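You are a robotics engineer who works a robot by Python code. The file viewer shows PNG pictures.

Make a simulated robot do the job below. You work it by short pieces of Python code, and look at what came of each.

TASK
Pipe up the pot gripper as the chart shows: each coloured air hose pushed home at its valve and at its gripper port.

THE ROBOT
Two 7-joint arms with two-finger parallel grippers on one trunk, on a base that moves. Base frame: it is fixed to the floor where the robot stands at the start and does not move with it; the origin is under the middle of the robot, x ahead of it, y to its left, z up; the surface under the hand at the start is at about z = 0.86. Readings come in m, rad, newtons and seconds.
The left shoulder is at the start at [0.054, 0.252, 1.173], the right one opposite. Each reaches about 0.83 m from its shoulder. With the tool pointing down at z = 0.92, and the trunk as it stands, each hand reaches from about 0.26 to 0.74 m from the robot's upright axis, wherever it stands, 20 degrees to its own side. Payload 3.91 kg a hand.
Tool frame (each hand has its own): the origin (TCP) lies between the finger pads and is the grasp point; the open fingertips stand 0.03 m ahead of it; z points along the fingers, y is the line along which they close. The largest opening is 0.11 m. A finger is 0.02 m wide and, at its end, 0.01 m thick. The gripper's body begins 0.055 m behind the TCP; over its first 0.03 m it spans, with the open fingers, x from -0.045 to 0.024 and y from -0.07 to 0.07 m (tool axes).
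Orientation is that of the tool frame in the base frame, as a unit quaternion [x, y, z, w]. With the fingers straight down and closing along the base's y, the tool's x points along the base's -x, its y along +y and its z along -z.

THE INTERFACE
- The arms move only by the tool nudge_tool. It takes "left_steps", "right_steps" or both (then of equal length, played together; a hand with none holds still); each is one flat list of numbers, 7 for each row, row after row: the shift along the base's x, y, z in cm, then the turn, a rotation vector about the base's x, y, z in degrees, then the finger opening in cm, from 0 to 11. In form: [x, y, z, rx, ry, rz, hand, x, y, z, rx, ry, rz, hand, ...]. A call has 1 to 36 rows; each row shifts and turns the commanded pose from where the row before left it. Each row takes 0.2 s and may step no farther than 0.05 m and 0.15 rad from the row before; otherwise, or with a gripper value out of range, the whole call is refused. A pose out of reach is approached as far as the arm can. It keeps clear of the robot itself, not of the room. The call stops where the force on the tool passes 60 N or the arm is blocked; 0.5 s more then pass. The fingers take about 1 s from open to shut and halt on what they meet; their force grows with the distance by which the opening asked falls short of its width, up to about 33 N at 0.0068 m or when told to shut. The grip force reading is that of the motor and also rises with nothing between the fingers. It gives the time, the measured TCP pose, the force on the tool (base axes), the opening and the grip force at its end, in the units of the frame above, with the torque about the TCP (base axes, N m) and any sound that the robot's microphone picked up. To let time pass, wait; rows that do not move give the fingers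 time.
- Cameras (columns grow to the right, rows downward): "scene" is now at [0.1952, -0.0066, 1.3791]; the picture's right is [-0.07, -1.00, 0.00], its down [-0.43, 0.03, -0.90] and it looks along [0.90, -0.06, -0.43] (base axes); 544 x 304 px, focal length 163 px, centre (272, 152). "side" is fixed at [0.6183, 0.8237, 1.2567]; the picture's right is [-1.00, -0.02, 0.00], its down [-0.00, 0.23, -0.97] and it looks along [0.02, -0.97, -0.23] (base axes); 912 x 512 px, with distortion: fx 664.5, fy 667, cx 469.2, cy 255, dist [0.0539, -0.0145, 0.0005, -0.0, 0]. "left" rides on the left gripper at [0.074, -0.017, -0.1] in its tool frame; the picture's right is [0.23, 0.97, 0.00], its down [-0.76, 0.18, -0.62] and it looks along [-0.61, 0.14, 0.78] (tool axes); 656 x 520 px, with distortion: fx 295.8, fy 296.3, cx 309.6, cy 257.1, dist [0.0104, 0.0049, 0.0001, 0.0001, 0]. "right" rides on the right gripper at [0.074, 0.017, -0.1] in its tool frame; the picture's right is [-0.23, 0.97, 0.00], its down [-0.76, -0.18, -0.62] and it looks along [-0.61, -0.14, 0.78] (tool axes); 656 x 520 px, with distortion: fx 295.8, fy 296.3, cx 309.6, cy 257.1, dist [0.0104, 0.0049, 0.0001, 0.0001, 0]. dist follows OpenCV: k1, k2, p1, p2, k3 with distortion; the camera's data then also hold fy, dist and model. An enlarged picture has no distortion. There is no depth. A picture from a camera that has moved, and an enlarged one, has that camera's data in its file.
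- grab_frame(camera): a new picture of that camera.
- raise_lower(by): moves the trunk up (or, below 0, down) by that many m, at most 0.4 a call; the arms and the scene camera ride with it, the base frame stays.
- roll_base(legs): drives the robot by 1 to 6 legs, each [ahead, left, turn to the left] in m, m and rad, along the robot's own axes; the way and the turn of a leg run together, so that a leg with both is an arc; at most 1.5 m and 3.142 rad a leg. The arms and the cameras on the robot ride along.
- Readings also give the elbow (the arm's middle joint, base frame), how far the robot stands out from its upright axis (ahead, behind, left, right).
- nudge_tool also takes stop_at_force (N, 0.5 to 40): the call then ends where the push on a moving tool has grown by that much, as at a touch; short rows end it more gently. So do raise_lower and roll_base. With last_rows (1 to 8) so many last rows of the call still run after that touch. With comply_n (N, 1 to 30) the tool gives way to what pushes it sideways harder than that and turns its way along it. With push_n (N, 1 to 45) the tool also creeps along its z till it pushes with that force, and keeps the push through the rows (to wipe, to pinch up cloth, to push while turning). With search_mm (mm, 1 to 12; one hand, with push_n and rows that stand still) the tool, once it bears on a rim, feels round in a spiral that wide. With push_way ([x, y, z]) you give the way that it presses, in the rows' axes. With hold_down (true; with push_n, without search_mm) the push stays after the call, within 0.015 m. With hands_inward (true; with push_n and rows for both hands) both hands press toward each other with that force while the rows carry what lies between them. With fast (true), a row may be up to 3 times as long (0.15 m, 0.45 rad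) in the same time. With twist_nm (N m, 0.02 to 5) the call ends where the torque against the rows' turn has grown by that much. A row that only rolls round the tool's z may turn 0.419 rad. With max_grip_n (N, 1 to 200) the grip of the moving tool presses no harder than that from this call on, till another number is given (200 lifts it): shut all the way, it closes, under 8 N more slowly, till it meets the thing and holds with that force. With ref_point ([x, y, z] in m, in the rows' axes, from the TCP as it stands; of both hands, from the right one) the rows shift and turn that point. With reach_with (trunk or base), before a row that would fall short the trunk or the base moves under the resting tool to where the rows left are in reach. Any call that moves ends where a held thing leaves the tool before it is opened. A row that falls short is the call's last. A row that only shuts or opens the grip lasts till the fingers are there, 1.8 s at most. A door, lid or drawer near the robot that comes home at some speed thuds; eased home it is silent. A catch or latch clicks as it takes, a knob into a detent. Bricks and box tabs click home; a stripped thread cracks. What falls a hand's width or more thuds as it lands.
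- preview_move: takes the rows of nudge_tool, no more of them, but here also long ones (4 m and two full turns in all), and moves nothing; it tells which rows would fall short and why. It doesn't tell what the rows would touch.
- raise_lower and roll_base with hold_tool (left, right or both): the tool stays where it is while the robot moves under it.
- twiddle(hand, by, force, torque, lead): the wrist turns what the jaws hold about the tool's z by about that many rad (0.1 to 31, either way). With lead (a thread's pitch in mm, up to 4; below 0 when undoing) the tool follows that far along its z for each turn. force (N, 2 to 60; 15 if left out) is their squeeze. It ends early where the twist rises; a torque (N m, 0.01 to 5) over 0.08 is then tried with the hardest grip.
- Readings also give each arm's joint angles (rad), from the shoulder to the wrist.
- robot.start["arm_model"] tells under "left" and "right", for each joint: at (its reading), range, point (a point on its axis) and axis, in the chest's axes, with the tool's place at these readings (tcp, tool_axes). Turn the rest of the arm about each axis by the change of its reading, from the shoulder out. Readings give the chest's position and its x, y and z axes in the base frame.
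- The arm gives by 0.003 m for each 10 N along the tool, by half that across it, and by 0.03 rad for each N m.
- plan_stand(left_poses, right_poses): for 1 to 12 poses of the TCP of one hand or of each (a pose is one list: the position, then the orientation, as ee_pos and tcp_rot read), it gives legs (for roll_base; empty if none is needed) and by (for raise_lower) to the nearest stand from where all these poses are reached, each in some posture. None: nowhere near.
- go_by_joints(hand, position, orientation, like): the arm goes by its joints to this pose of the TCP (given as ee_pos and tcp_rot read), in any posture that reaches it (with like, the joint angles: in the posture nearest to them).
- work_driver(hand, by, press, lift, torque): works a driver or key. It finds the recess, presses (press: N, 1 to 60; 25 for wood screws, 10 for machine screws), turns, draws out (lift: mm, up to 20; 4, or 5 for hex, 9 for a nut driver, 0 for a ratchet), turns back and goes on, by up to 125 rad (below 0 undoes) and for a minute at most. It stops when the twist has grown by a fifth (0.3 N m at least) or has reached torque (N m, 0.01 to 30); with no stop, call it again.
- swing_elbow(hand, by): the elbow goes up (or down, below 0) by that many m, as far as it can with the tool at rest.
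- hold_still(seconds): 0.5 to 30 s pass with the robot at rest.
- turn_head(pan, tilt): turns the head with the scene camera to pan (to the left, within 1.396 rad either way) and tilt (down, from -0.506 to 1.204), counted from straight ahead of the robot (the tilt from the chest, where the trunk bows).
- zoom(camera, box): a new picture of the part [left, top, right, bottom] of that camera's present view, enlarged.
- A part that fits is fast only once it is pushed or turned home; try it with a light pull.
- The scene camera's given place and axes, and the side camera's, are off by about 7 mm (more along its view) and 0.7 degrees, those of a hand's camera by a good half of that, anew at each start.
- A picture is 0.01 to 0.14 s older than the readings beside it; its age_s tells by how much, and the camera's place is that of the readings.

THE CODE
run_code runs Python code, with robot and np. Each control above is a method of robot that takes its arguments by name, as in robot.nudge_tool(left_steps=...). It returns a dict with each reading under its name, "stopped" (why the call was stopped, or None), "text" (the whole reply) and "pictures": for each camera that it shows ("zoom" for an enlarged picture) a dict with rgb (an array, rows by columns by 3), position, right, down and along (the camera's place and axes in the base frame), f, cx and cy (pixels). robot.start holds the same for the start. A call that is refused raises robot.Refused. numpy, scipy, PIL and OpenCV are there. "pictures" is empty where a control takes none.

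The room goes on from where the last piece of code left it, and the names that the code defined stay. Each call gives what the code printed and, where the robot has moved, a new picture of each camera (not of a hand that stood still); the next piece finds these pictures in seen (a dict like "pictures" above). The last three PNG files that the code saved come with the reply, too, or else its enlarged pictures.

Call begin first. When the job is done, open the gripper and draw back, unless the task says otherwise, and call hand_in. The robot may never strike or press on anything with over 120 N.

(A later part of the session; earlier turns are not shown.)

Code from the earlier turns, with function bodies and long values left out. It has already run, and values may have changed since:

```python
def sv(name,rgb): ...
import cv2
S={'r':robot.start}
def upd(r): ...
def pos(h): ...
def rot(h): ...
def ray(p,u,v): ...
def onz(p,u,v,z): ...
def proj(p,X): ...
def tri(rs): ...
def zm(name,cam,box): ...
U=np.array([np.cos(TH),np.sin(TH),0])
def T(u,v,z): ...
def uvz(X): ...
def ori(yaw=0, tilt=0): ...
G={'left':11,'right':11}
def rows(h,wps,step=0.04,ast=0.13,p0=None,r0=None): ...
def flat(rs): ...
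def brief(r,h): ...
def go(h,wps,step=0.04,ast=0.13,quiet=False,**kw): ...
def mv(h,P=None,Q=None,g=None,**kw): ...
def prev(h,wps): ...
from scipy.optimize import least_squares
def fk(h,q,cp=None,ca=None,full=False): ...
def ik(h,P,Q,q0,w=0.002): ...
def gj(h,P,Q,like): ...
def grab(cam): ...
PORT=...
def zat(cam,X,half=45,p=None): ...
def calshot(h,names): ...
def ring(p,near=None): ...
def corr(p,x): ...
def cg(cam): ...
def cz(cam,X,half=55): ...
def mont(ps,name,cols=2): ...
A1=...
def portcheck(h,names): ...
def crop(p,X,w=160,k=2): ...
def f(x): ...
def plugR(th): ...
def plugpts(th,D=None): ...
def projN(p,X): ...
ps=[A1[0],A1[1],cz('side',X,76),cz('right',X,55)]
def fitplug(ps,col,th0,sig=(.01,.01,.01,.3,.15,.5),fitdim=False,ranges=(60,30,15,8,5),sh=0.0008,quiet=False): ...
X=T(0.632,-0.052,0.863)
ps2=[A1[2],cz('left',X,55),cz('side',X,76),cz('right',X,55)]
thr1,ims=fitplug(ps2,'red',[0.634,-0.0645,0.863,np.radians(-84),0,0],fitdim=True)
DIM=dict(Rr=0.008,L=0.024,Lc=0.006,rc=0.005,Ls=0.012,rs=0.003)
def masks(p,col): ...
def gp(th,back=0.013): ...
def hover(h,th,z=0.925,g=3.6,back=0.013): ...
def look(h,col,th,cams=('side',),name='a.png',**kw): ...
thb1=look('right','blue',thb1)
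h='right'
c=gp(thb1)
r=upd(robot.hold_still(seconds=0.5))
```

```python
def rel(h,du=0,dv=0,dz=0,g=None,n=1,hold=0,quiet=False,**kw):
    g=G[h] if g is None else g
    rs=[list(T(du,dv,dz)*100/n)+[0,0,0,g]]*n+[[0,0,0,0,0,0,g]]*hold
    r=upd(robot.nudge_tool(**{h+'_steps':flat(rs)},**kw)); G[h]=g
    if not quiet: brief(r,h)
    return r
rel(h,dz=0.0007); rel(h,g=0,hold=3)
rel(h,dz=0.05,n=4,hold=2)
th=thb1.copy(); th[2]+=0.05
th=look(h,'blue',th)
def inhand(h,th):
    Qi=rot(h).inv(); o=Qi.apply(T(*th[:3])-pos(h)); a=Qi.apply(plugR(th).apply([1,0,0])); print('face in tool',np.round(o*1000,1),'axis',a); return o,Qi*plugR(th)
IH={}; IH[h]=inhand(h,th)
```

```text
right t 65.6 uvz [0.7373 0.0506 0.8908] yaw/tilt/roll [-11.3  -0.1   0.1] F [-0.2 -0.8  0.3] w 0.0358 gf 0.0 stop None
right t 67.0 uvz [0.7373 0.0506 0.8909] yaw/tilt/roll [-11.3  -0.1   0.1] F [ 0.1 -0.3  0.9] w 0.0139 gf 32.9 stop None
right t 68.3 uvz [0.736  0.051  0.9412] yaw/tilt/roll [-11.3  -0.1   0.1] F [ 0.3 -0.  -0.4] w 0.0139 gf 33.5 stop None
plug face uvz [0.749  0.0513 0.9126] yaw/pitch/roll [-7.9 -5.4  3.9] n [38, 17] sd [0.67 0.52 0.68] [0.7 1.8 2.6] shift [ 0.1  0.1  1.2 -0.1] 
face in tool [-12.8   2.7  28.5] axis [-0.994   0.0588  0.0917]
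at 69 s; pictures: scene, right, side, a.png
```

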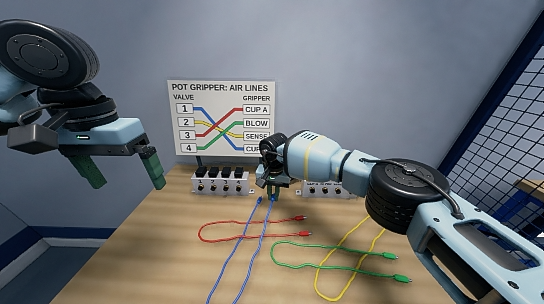

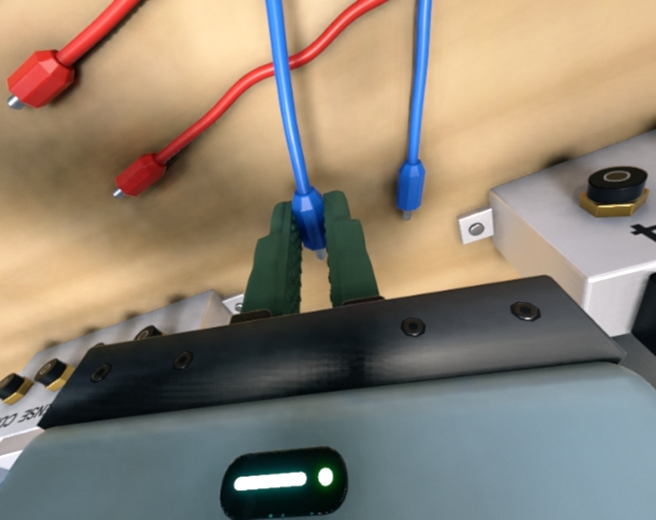

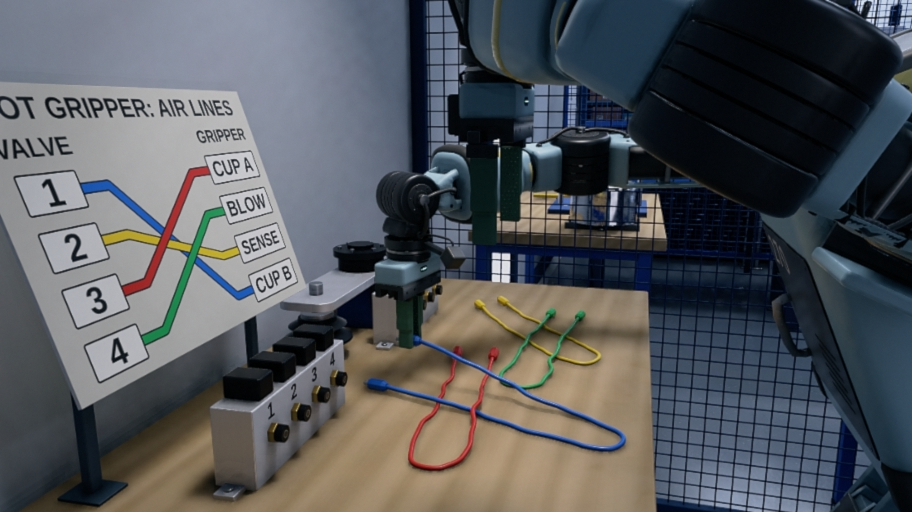

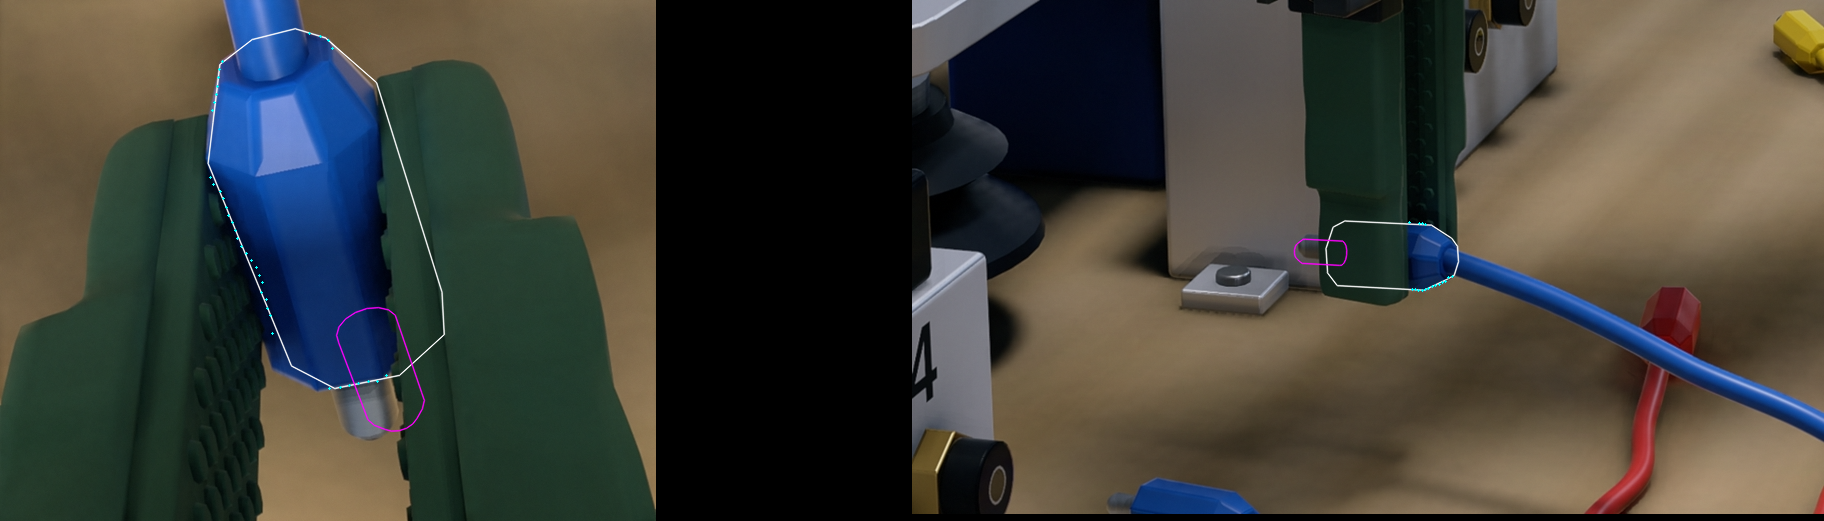

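```python
upd(robot.hold_still(seconds=0.5)); c=gp(th,0.009); pa,pb=cz(h,c,60),cz('side',c,76)
t,e=tri([ray(pa,366,418),ray(pb,387,246)]); b,e2=tri([ray(pa,272,60),ray(pb,540,257)])
Qi=rot(h).inv(); print(Qi.apply(t-pos(h))*1000,e,Qi.apply(b-pos(h))*1000,e2)
go(h,[(T(0.68,0.03,1.04),ori(-15),0),(T(0.58,-0.10,1.06),ori(-45),0),(T(0.48,-0.22,1.03),ori(-65),0)],step=0.02)
```

```text
[-23.5453   1.8249  28.1487] [0.4, 0.4] [19.0717  2.2093 23.5371] [0.8, 0.8]
right t 74.5 uvz [ 0.4817 -0.2191  1.0275] yaw/tilt/roll [-65.    0.1  -0.2] F [ 0.4 -0.  -0.1] w 0.0139 gf 32.6 stop None
at 74 s; pictures: scene, right, side, 246_zoom.png, 248_zoom.png
```

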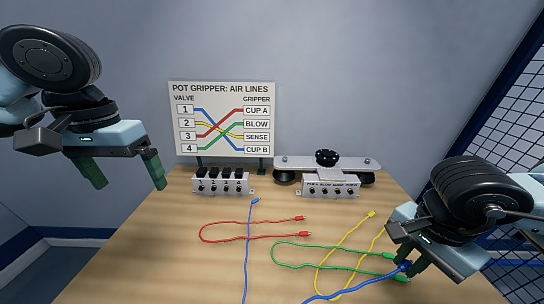

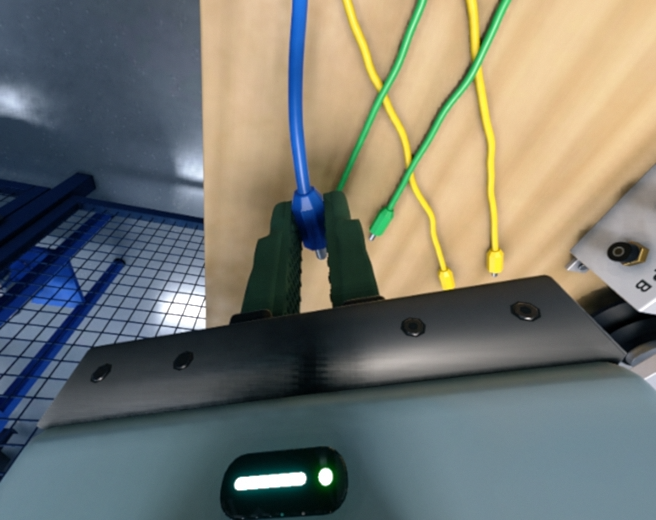

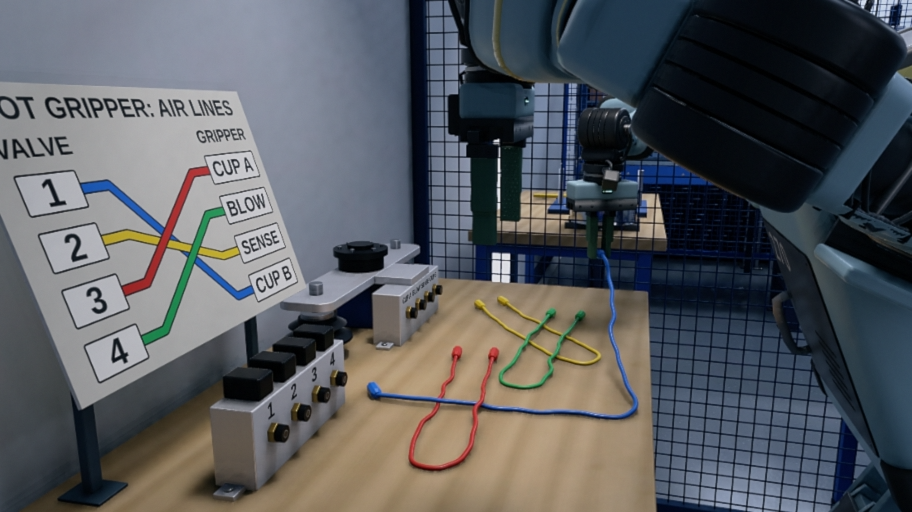

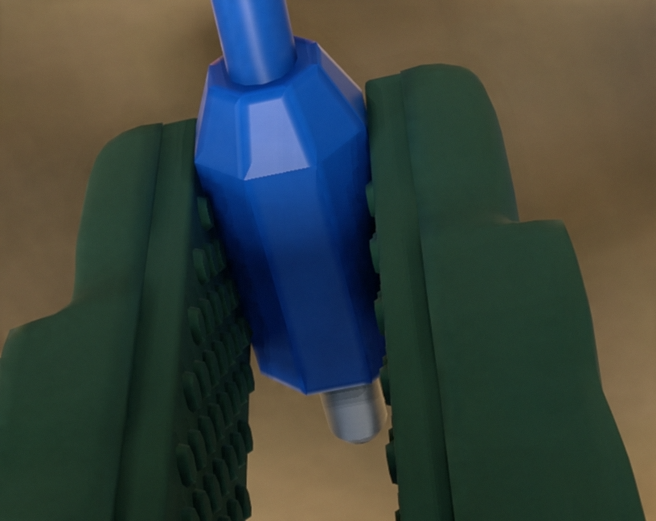

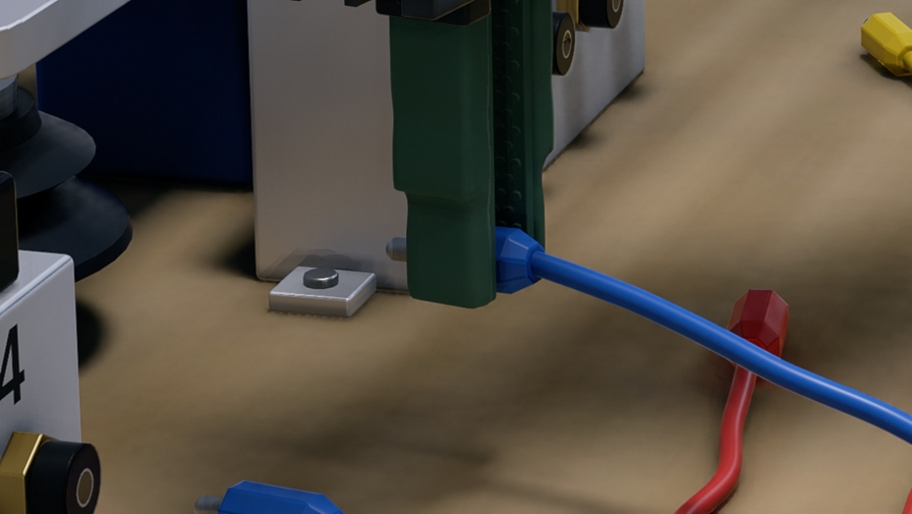

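```python
h='left'
thr1=np.array([0.6335,-0.0655,0.8635,np.radians(-84.5),0,0])
go(h,[(T(0.60,0.20,1.08),ori(-40),3.6)])
hover(h,thr1,back=0.014)
thr1=look(h,'red',thr1,cams=())
print(S['left_joint angles'])
```

```text
left t 76.3 uvz [0.5994 0.2004 1.0812] yaw/tilt/roll [-40.    0.2  -0.1] F [-0.9  0.2  0. ] w 0.0356 gf 0.0 stop None
left t 78.8 uvz [ 0.6326 -0.0525  0.9231] yaw/tilt/roll [-84.2  -0.3   0.1] F [-0.1 -0.3 -0.7] w 0.0356 gf 0.0 stop None
plug face uvz [ 0.6324 -0.0608  0.8653] yaw/pitch/roll [-85.1  -0.   -0.2] n [102] sd [0.39 0.37 0.48] [0.3 1.8 0.8] shift [ 0. -0.] 
[1.901, -0.141, -1.665, 1.1, 1.543, -1.466, -0.236]
at 79 s; pictures: scene, left, side, a.png
```

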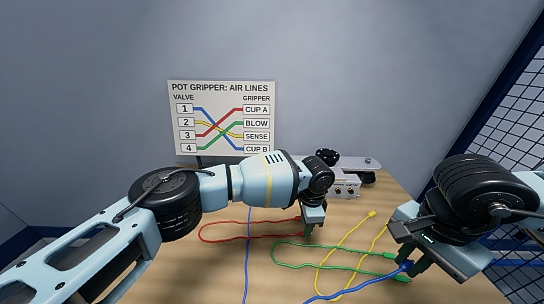

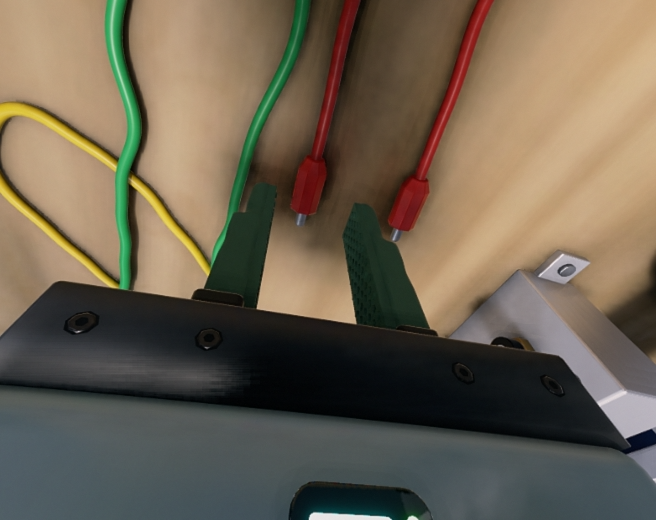

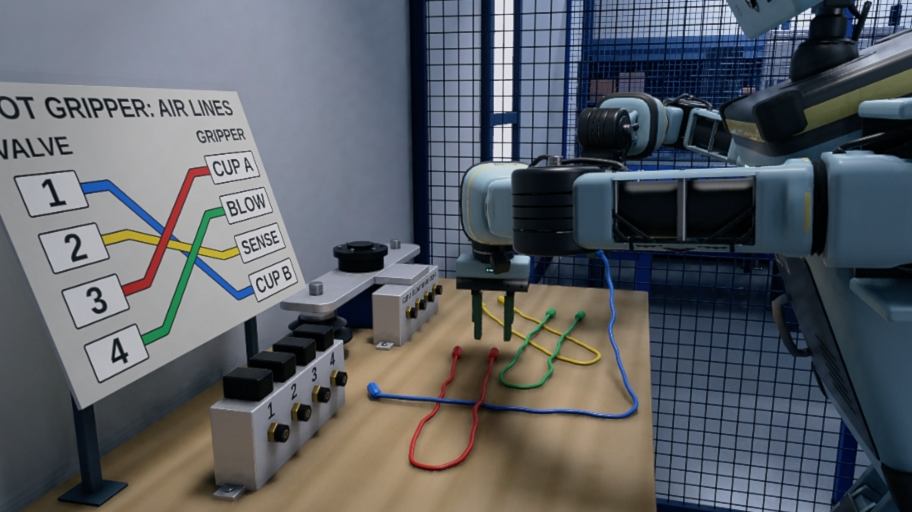

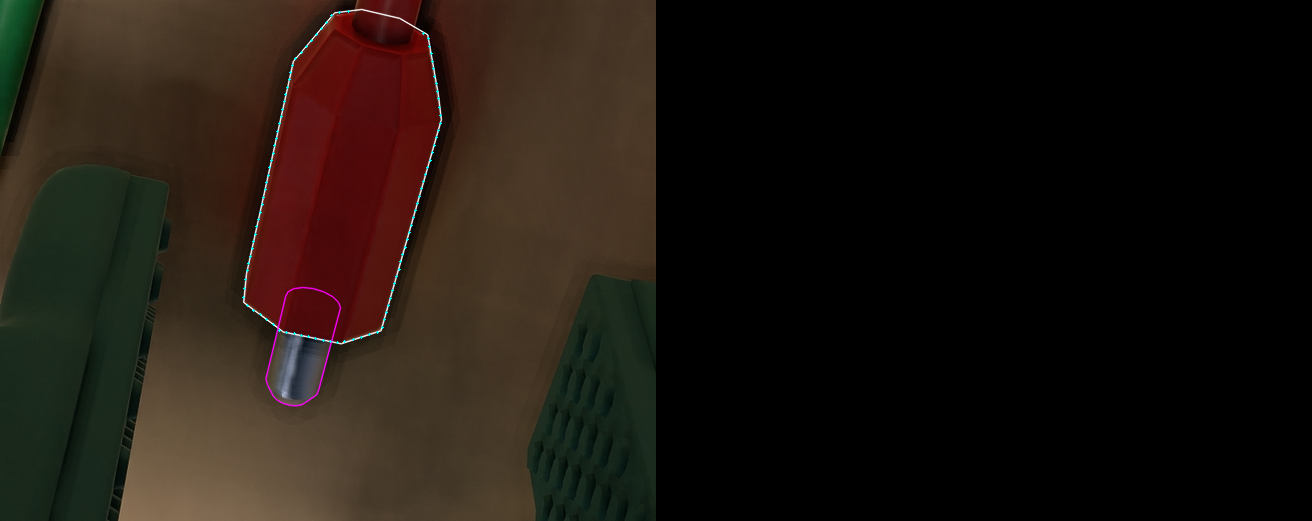

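```python
def pick(h,th,back=0.0135,lift=0.05):
    c=gp(th,back)
    mv(h,np.r_[c[:2],0.897],ori(np.degrees(th[3])),quiet=True)
    r=mv(h,np.r_[c[:2],0.882],step=0.002,stop_at_force=3,quiet=True)
    rel(h,dz=0.0007,quiet=True); r=rel(h,g=0,hold=3)
    r=rel(h,dz=lift,n=4,hold=2)
    th2=np.array(th); th2[2]+=lift
    return th2
thr1[:3]=[0.6326,-0.063,0.8635]
th=pick(h,thr1)
mont([cz(h,gp(th,0.007),60),cz('side',gp(th),76)],'a.png')
```

```text
left t 81.9 uvz [ 0.6313 -0.0495  0.8906] yaw/tilt/roll [-84.5  -0.1   0.1] F [-0.8  0.5  0.3] w 0.0356 gf 0.1 stop stopped in row 7 (left hand): the force on the tool changed by as much as was asked; the commanded pose now lies on the row's line, as far along as the tool got
   ! stopped in row 7 (left hand): the force on the tool changed by as much as was asked; the commanded pose now lies on the row's line, as far along as the tool got
left t 83.8 uvz [ 0.6315 -0.0498  0.8914] yaw/tilt/roll [-84.5  -0.2   0.2] F [-0.1 -0.8 -0.6] w 0.014 gf 32.9 stop None
left t 85.2 uvz [ 0.632  -0.0496  0.9402] yaw/tilt/roll [-84.5  -0.1   0.1] F [-0.9 -0.1  0.6] w 0.014 gf 32.8 stop None
at 85 s; pictures: scene, left, side, a.png
```

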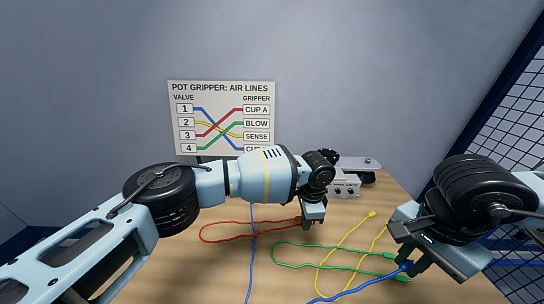

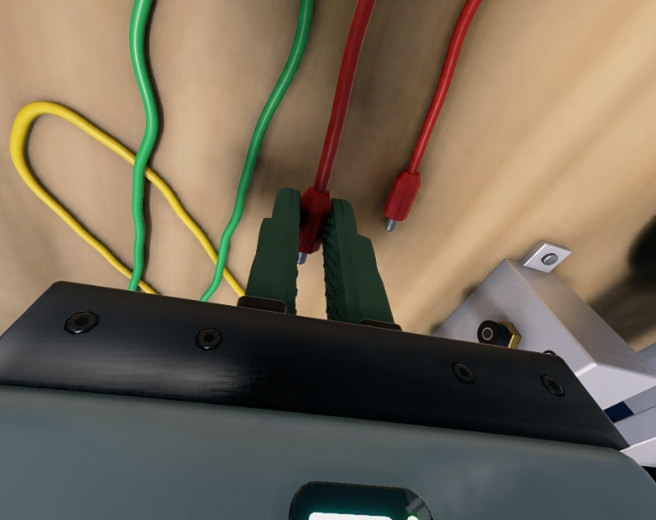

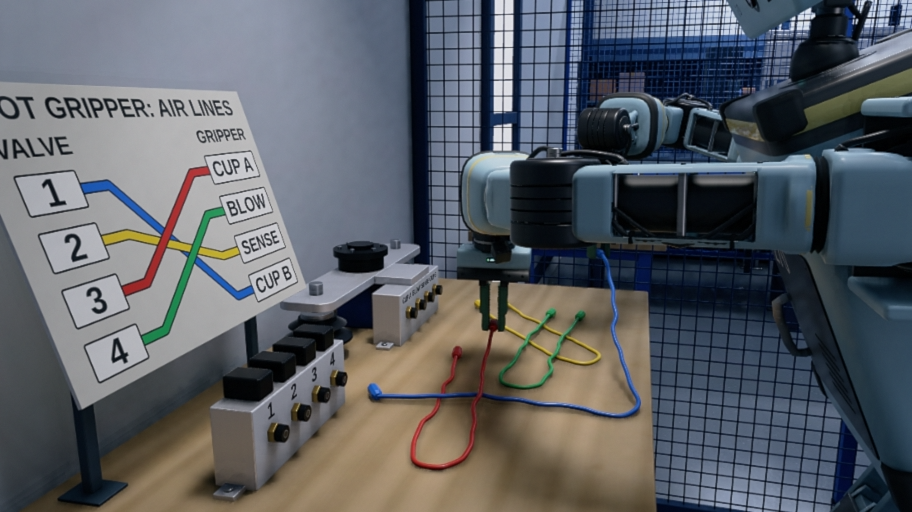

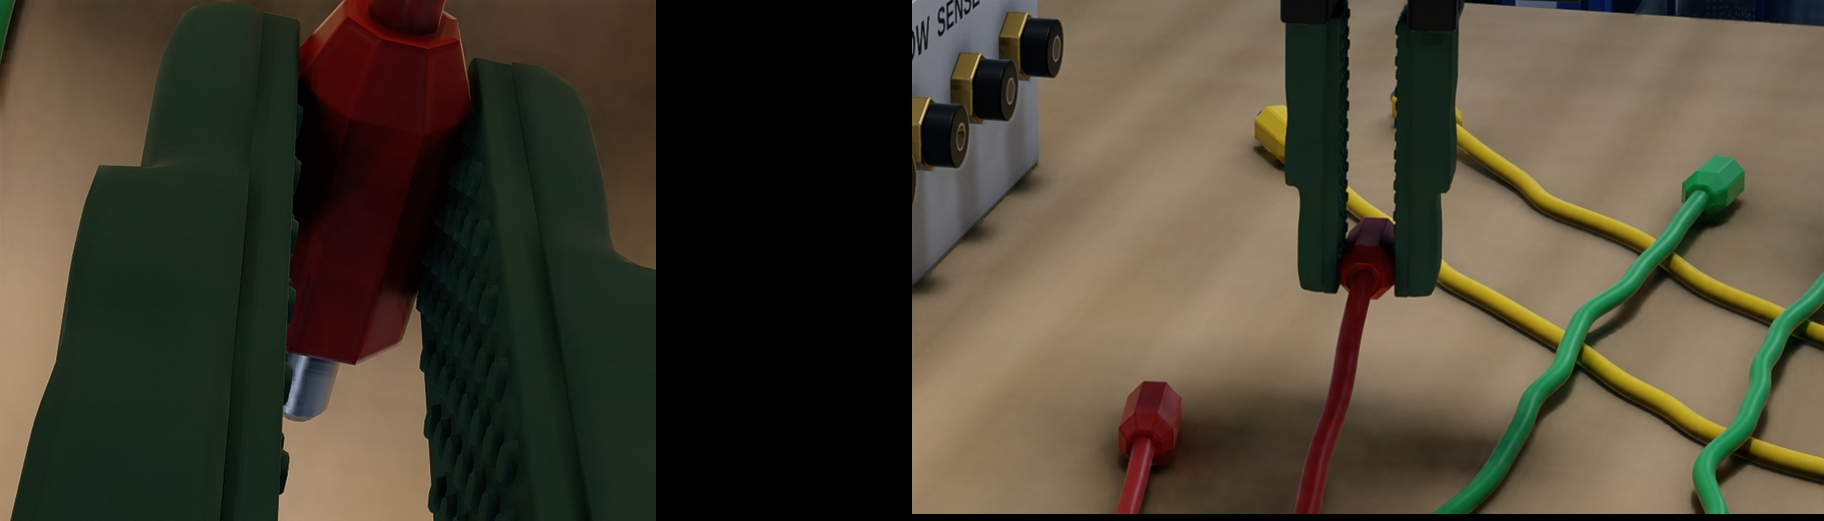

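```python
zm('a','side',[410,360,560,445]); zm('b','scene',[205,200,305,256])
```

```text
at 85 s; pictures: a.png, b.png
```

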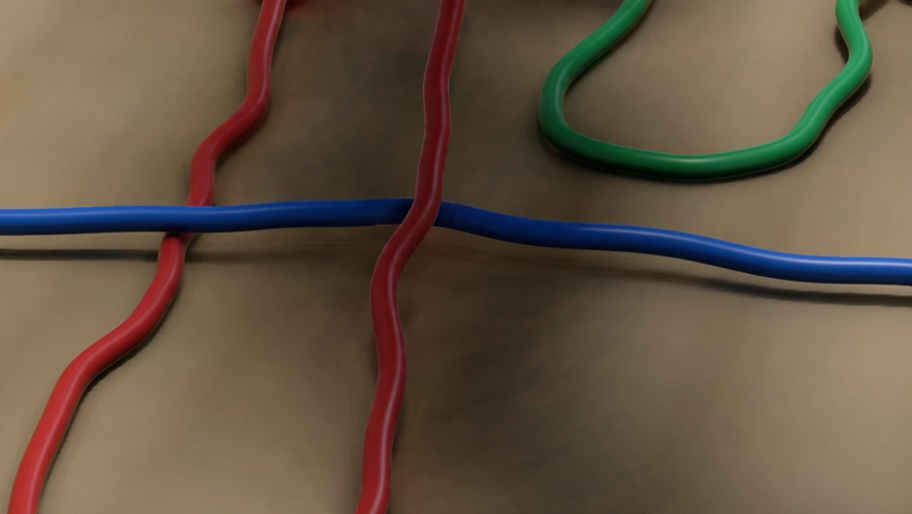

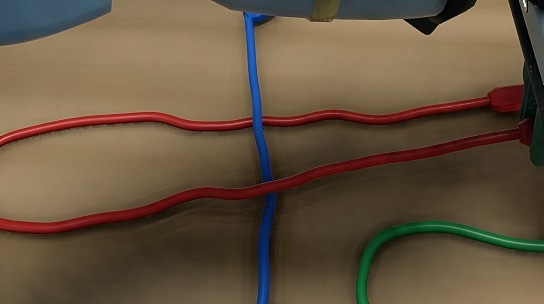

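```python
rel(h,dv=0.02,dz=0.05,n=6,hold=3)
zm('a','side',[360,330,560,445]); zm('b','scene',[205,200,305,256])
```

```text
left t 87.1 uvz [ 0.6313 -0.0283  0.9905] yaw/tilt/roll [-84.6  -0.1   0.1] F [ 0.3  0.6 -1.2] w 0.014 gf 33.6 stop None
at 87 s; pictures: scene, left, side, a.png, b.png
```

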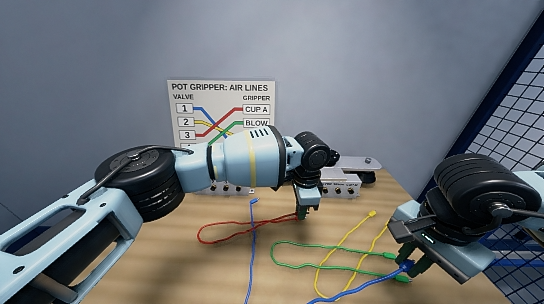

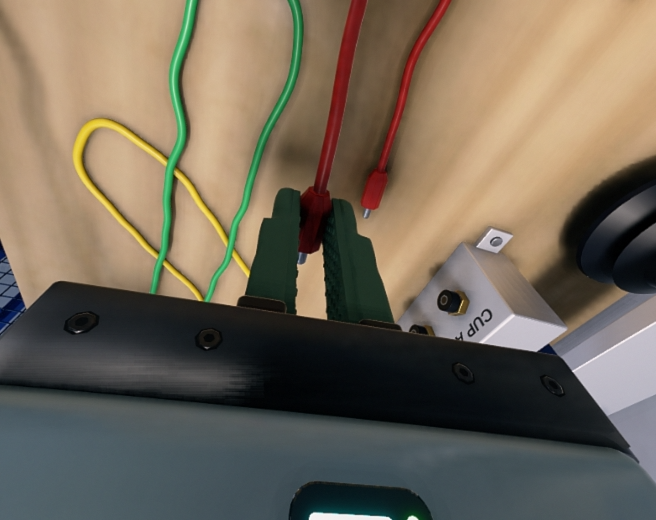

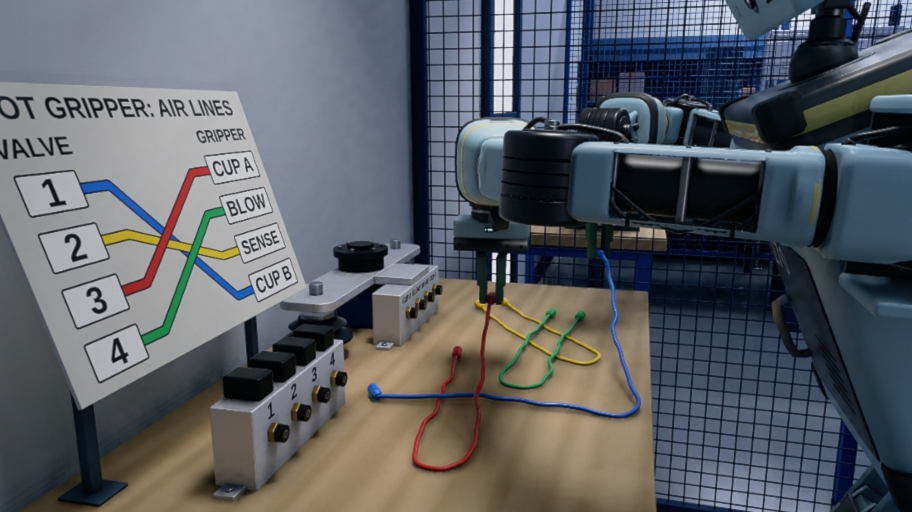

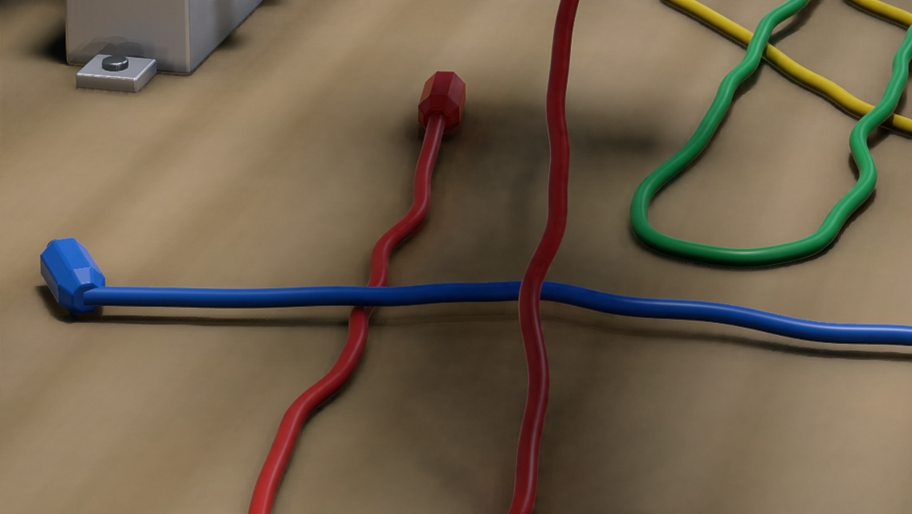

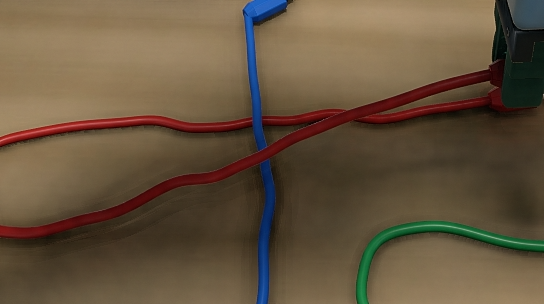

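```python
go(h,[(T(0.61,0.10,1.10),ori(-65),0),(T(0.60,0.25,1.15),ori(-35),0),(T(0.60,0.38,1.12),ori(0),0)],step=0.02)
```

```text
left t 92.4 uvz [0.5997 0.3796 1.1197] yaw/tilt/roll [-0.   0.  -0.2] F [-0.3 -1.2 -0.2] w 0.014 gf 33.0 stop None
at 92 s; pictures: scene, left, side
```

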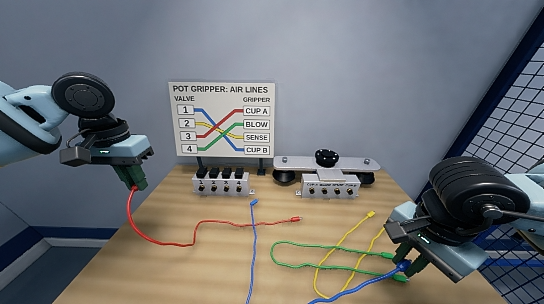

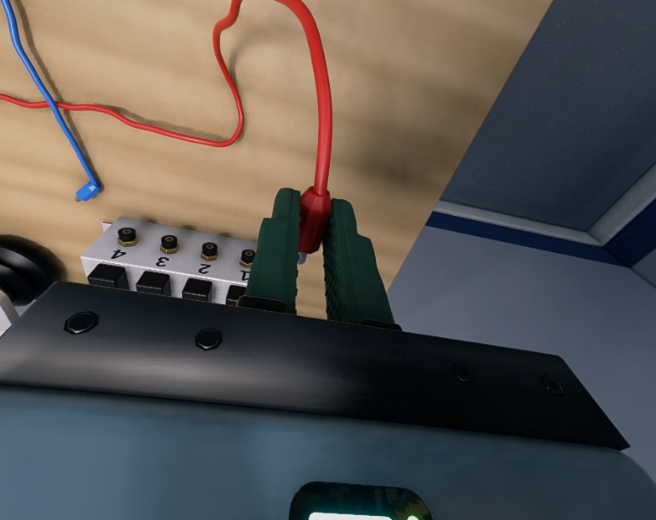

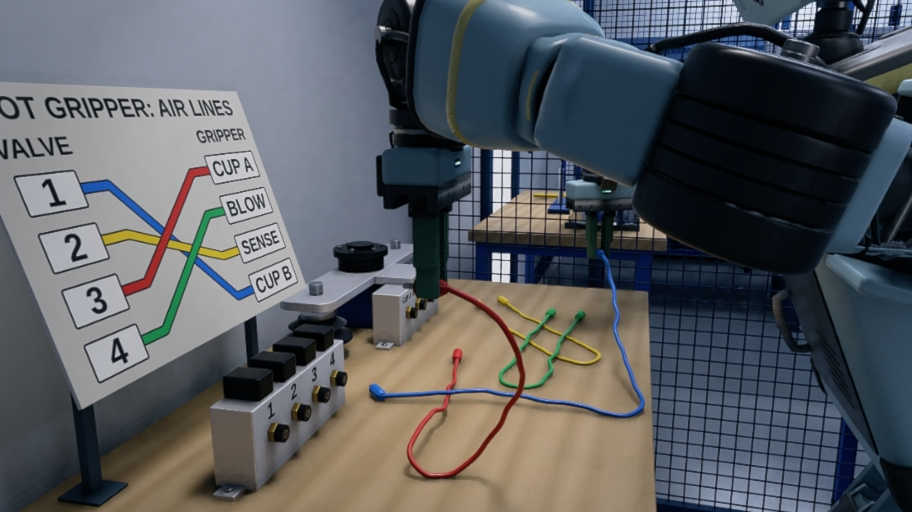

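```python
go(h,[(T(0.66,0.33,1.02),ori(0),0),(T(0.71,0.26,0.96),ori(0),0),(T(0.737,0.2383,0.932),ori(0),0),(None,None,0)],step=0.015)
def pair(h,port,name='a.png',off=0.014):
    r=upd(robot.hold_still(seconds=0.5)); brief(r,h)
    c=PORT[port]-U*off
    pa,pb=cz(h,c-U*0.012,62),cz('side',c-U*0.008,76); PAIR[:]=[pa,pb]
    ims=[]
    for p in PAIR:
        im=p['rgb'].copy(); uv=proj(p,PORT[port]); cv2.drawMarker(im,tuple(np.round(uv).astype(int).tolist()),(0,255,255),cv2.MARKER_CROSS,7,1); ims.append(im); print('port at',np.round(uv,1),'ring',ring(p,uv))
    mont(ims,name)
PAIR=[]
pair(h,'v3')
```

```text
left t 97.6 uvz [0.7363 0.2359 0.9308] yaw/tilt/roll [-0.1  0.  -0.2] F [ 0.7 -1.3 -0.9] w 0.014 gf 33.1 stop None
left t 98.2 uvz [0.7364 0.2358 0.9312] yaw/tilt/roll [-0.1  0.  -0.2] F [ 0.2 -0.4  0.1] w 0.014 gf 32.9 stop None
port at [273.9 450.5] ring None
port at [355.7 245.4] ring (array([239.8232, 351.7486]), 37.95124816894531, 44.103973388671875)
at 98 s; pictures: scene, left, side, a.png
```

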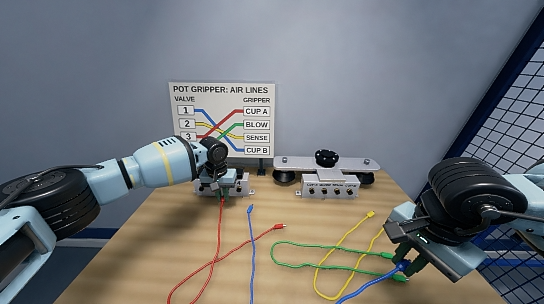

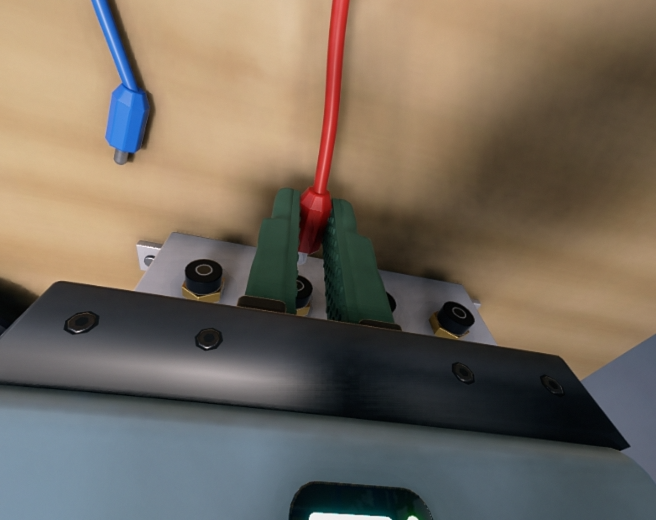

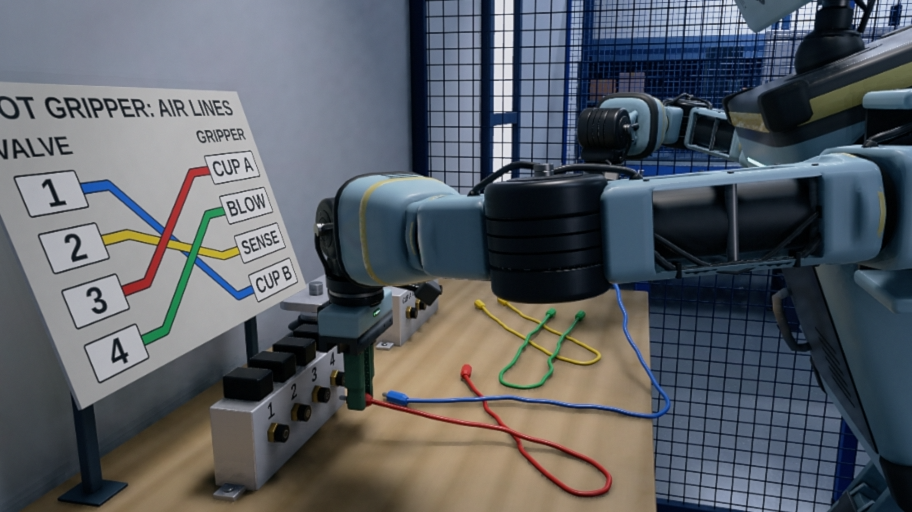

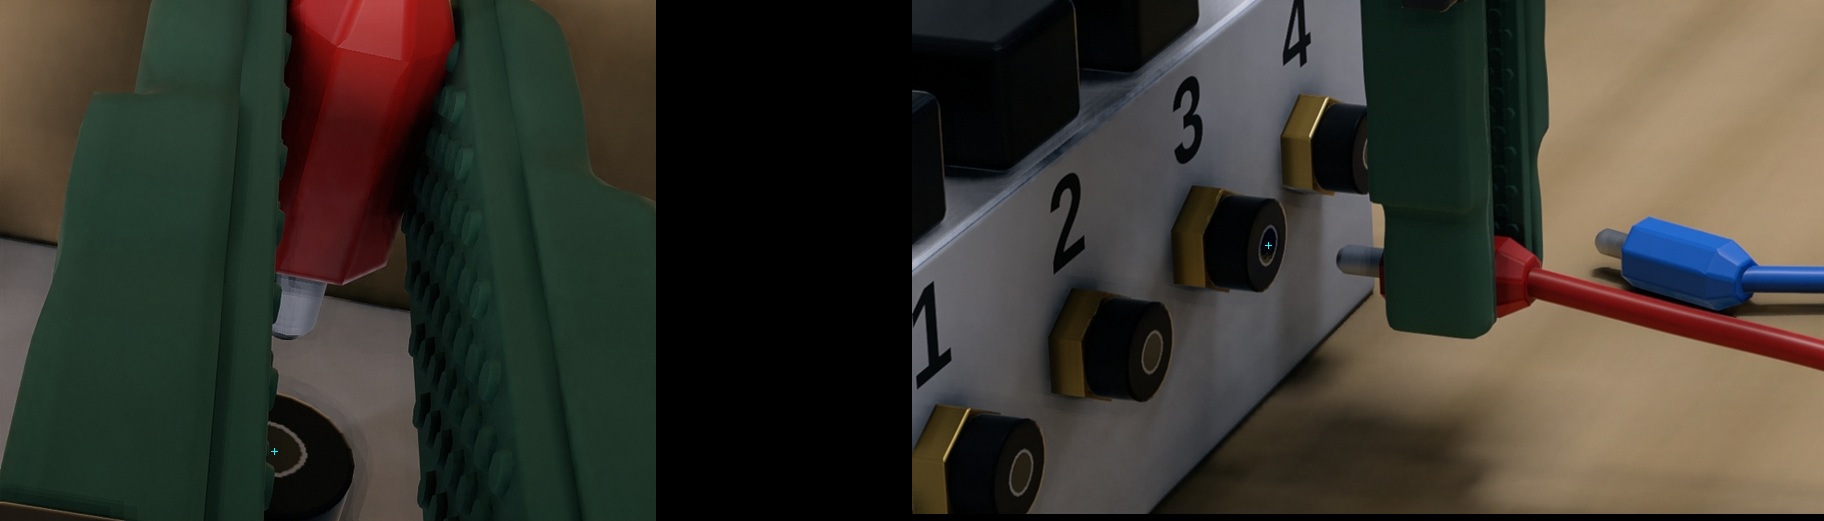

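```python
def drawplug(p,th):
    im=p['rgb'].copy(); sl,stm=plugpts(th)
    for X,cl in((sl,(255,255,255)),(stm,(255,0,255))): cv2.polylines(im,[np.round(cv2.convexHull(projN(p,X).astype(np.float32))*8).astype(np.int32)],True,cl,1,cv2.LINE_AA,3)
    return im
def toolyaw(h): a=uvz(rot(h).apply([-1,0,0])); return np.arctan2(a[1],a[0])
def meas(h,port,tipH,tipS,rearS,name='a.png',ringH=None):
    pa,pb=PAIR; d=np.zeros(2) if ringH is None else proj(pa,PORT[port])-np.array(ringH)
    pa=dict(pa); pa['cx']-=d[0]; pa['cy']-=d[1]
    t,e=tri([ray(pa,*tipH),ray(pb,*tipS)]); yw=toolyaw(h); nrm=rot(h).apply([0,1,0])
    o,dd=ray(pb,*rearS); b=o+dd*((t-o)@nrm)/(dd@nrm); ax=(t-b)/np.linalg.norm(t-b); pit=np.arcsin(ax[2])
    th=np.r_[uvz(t-ax*0.012),yw,pit,0]
    print('tip-port mm',np.round(uvz(t-PORT[port])*1000,2),'err',e,'len',round(np.linalg.norm(t-b)*1000,1),'pitch',round(np.degrees(pit),1),'yaw',round(np.degrees(yw),1),'tip in tool',np.round(rot(h).inv().apply(t-pos(h))*1000,1))
    mont([drawplug(pa,th),drawplug(pb,th)],name); TIP[h]=(rot(h).inv().apply(t-pos(h)),rot(h).inv().apply(ax)); return t,th
TIP={}
t,th=meas(h,'v3',(293,319),(429,258),(618,281))
```

```text
tip-port mm [-15.95  -1.42  -1.84] err [0.5, 0.5] len 40.9 pitch -0.4 yaw -0.1 tip in tool [-25.    1.3  28. ]
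at 98 s; pictures: a.png
```

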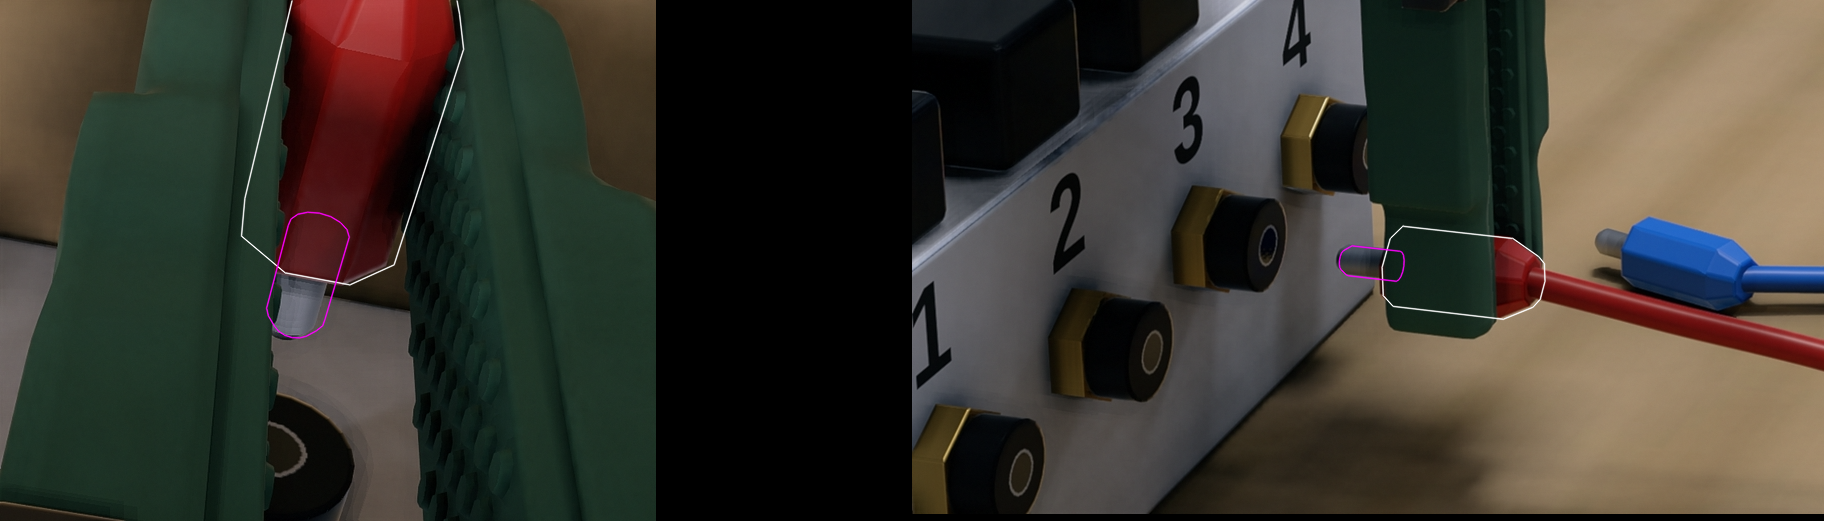

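```python
rel(h,du=0.013,dv=0.0018,dz=0.0018,n=3,hold=2)
pair(h,'v3',off=0.004)
```

```text
left t 99.2 uvz [0.7513 0.24   0.9329] yaw/tilt/roll [-0.1  0.  -0.2] F [ 0.3  0.3 -0.2] w 0.014 gf 32.6 stop None
left t 99.7 uvz [0.7513 0.2401 0.933 ] yaw/tilt/roll [-0.1  0.  -0.2] F [-0.5 -0.3  0.5] w 0.014 gf 32.7 stop None
port at [294.8 385.6] ring None
port at [400.5 250.7] ring (array([284.7018, 357.2417]), 37.9004020690918, 43.970420837402344)
at 100 s; pictures: scene, left, side, a.png
```

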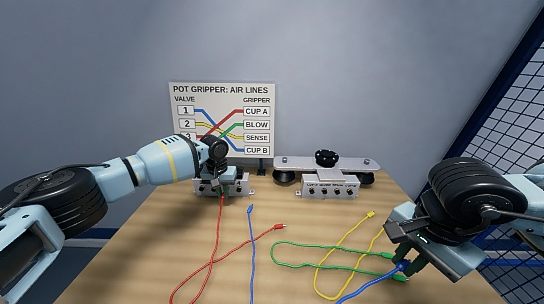

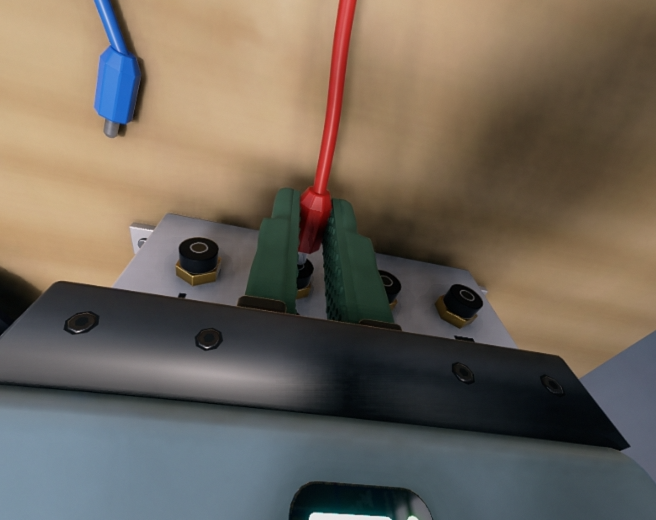

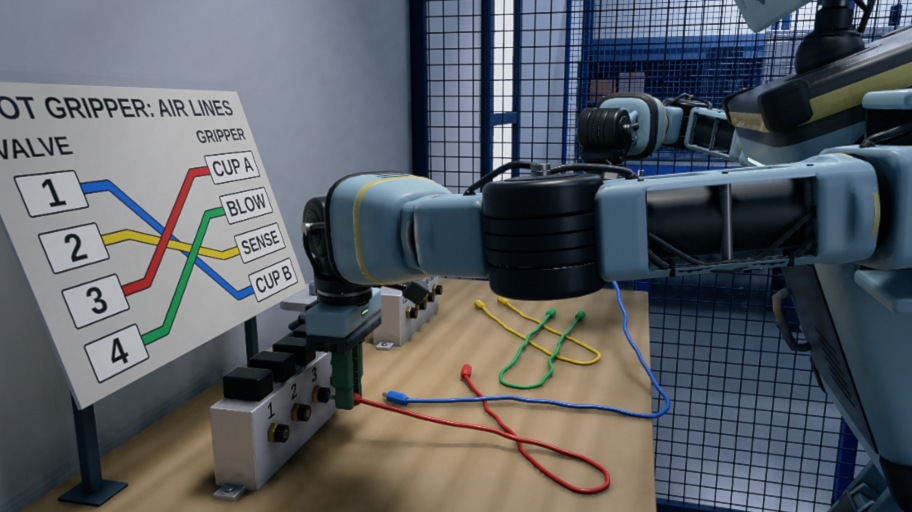

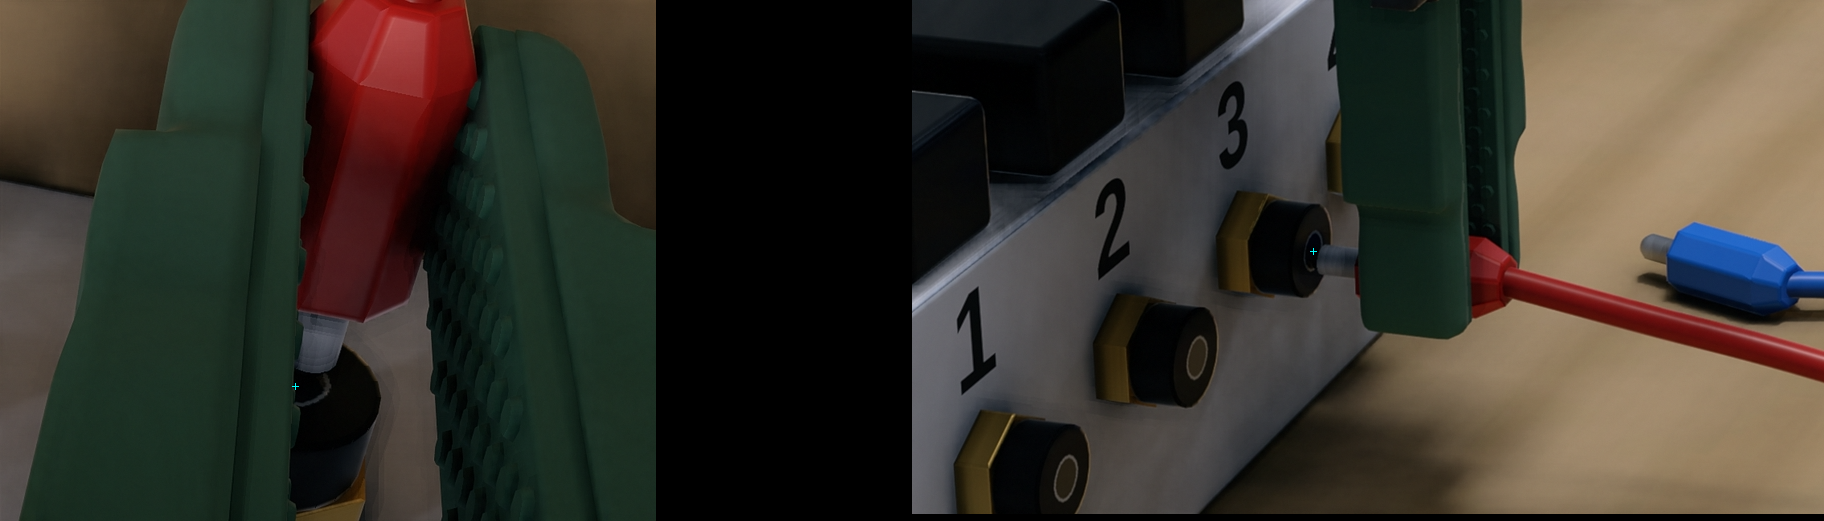

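```python
t,th=meas(h,'v3',(311,354),(405,258),(594,281),ringH=(294,381))
```

```text
tip-port mm [-2.06  1.21 -1.22] err [0.6, 0.6] len 41.0 pitch -0.5 yaw -0.1 tip in tool [-24.1  -0.4  29.2]
at 100 s; pictures: a.png
```

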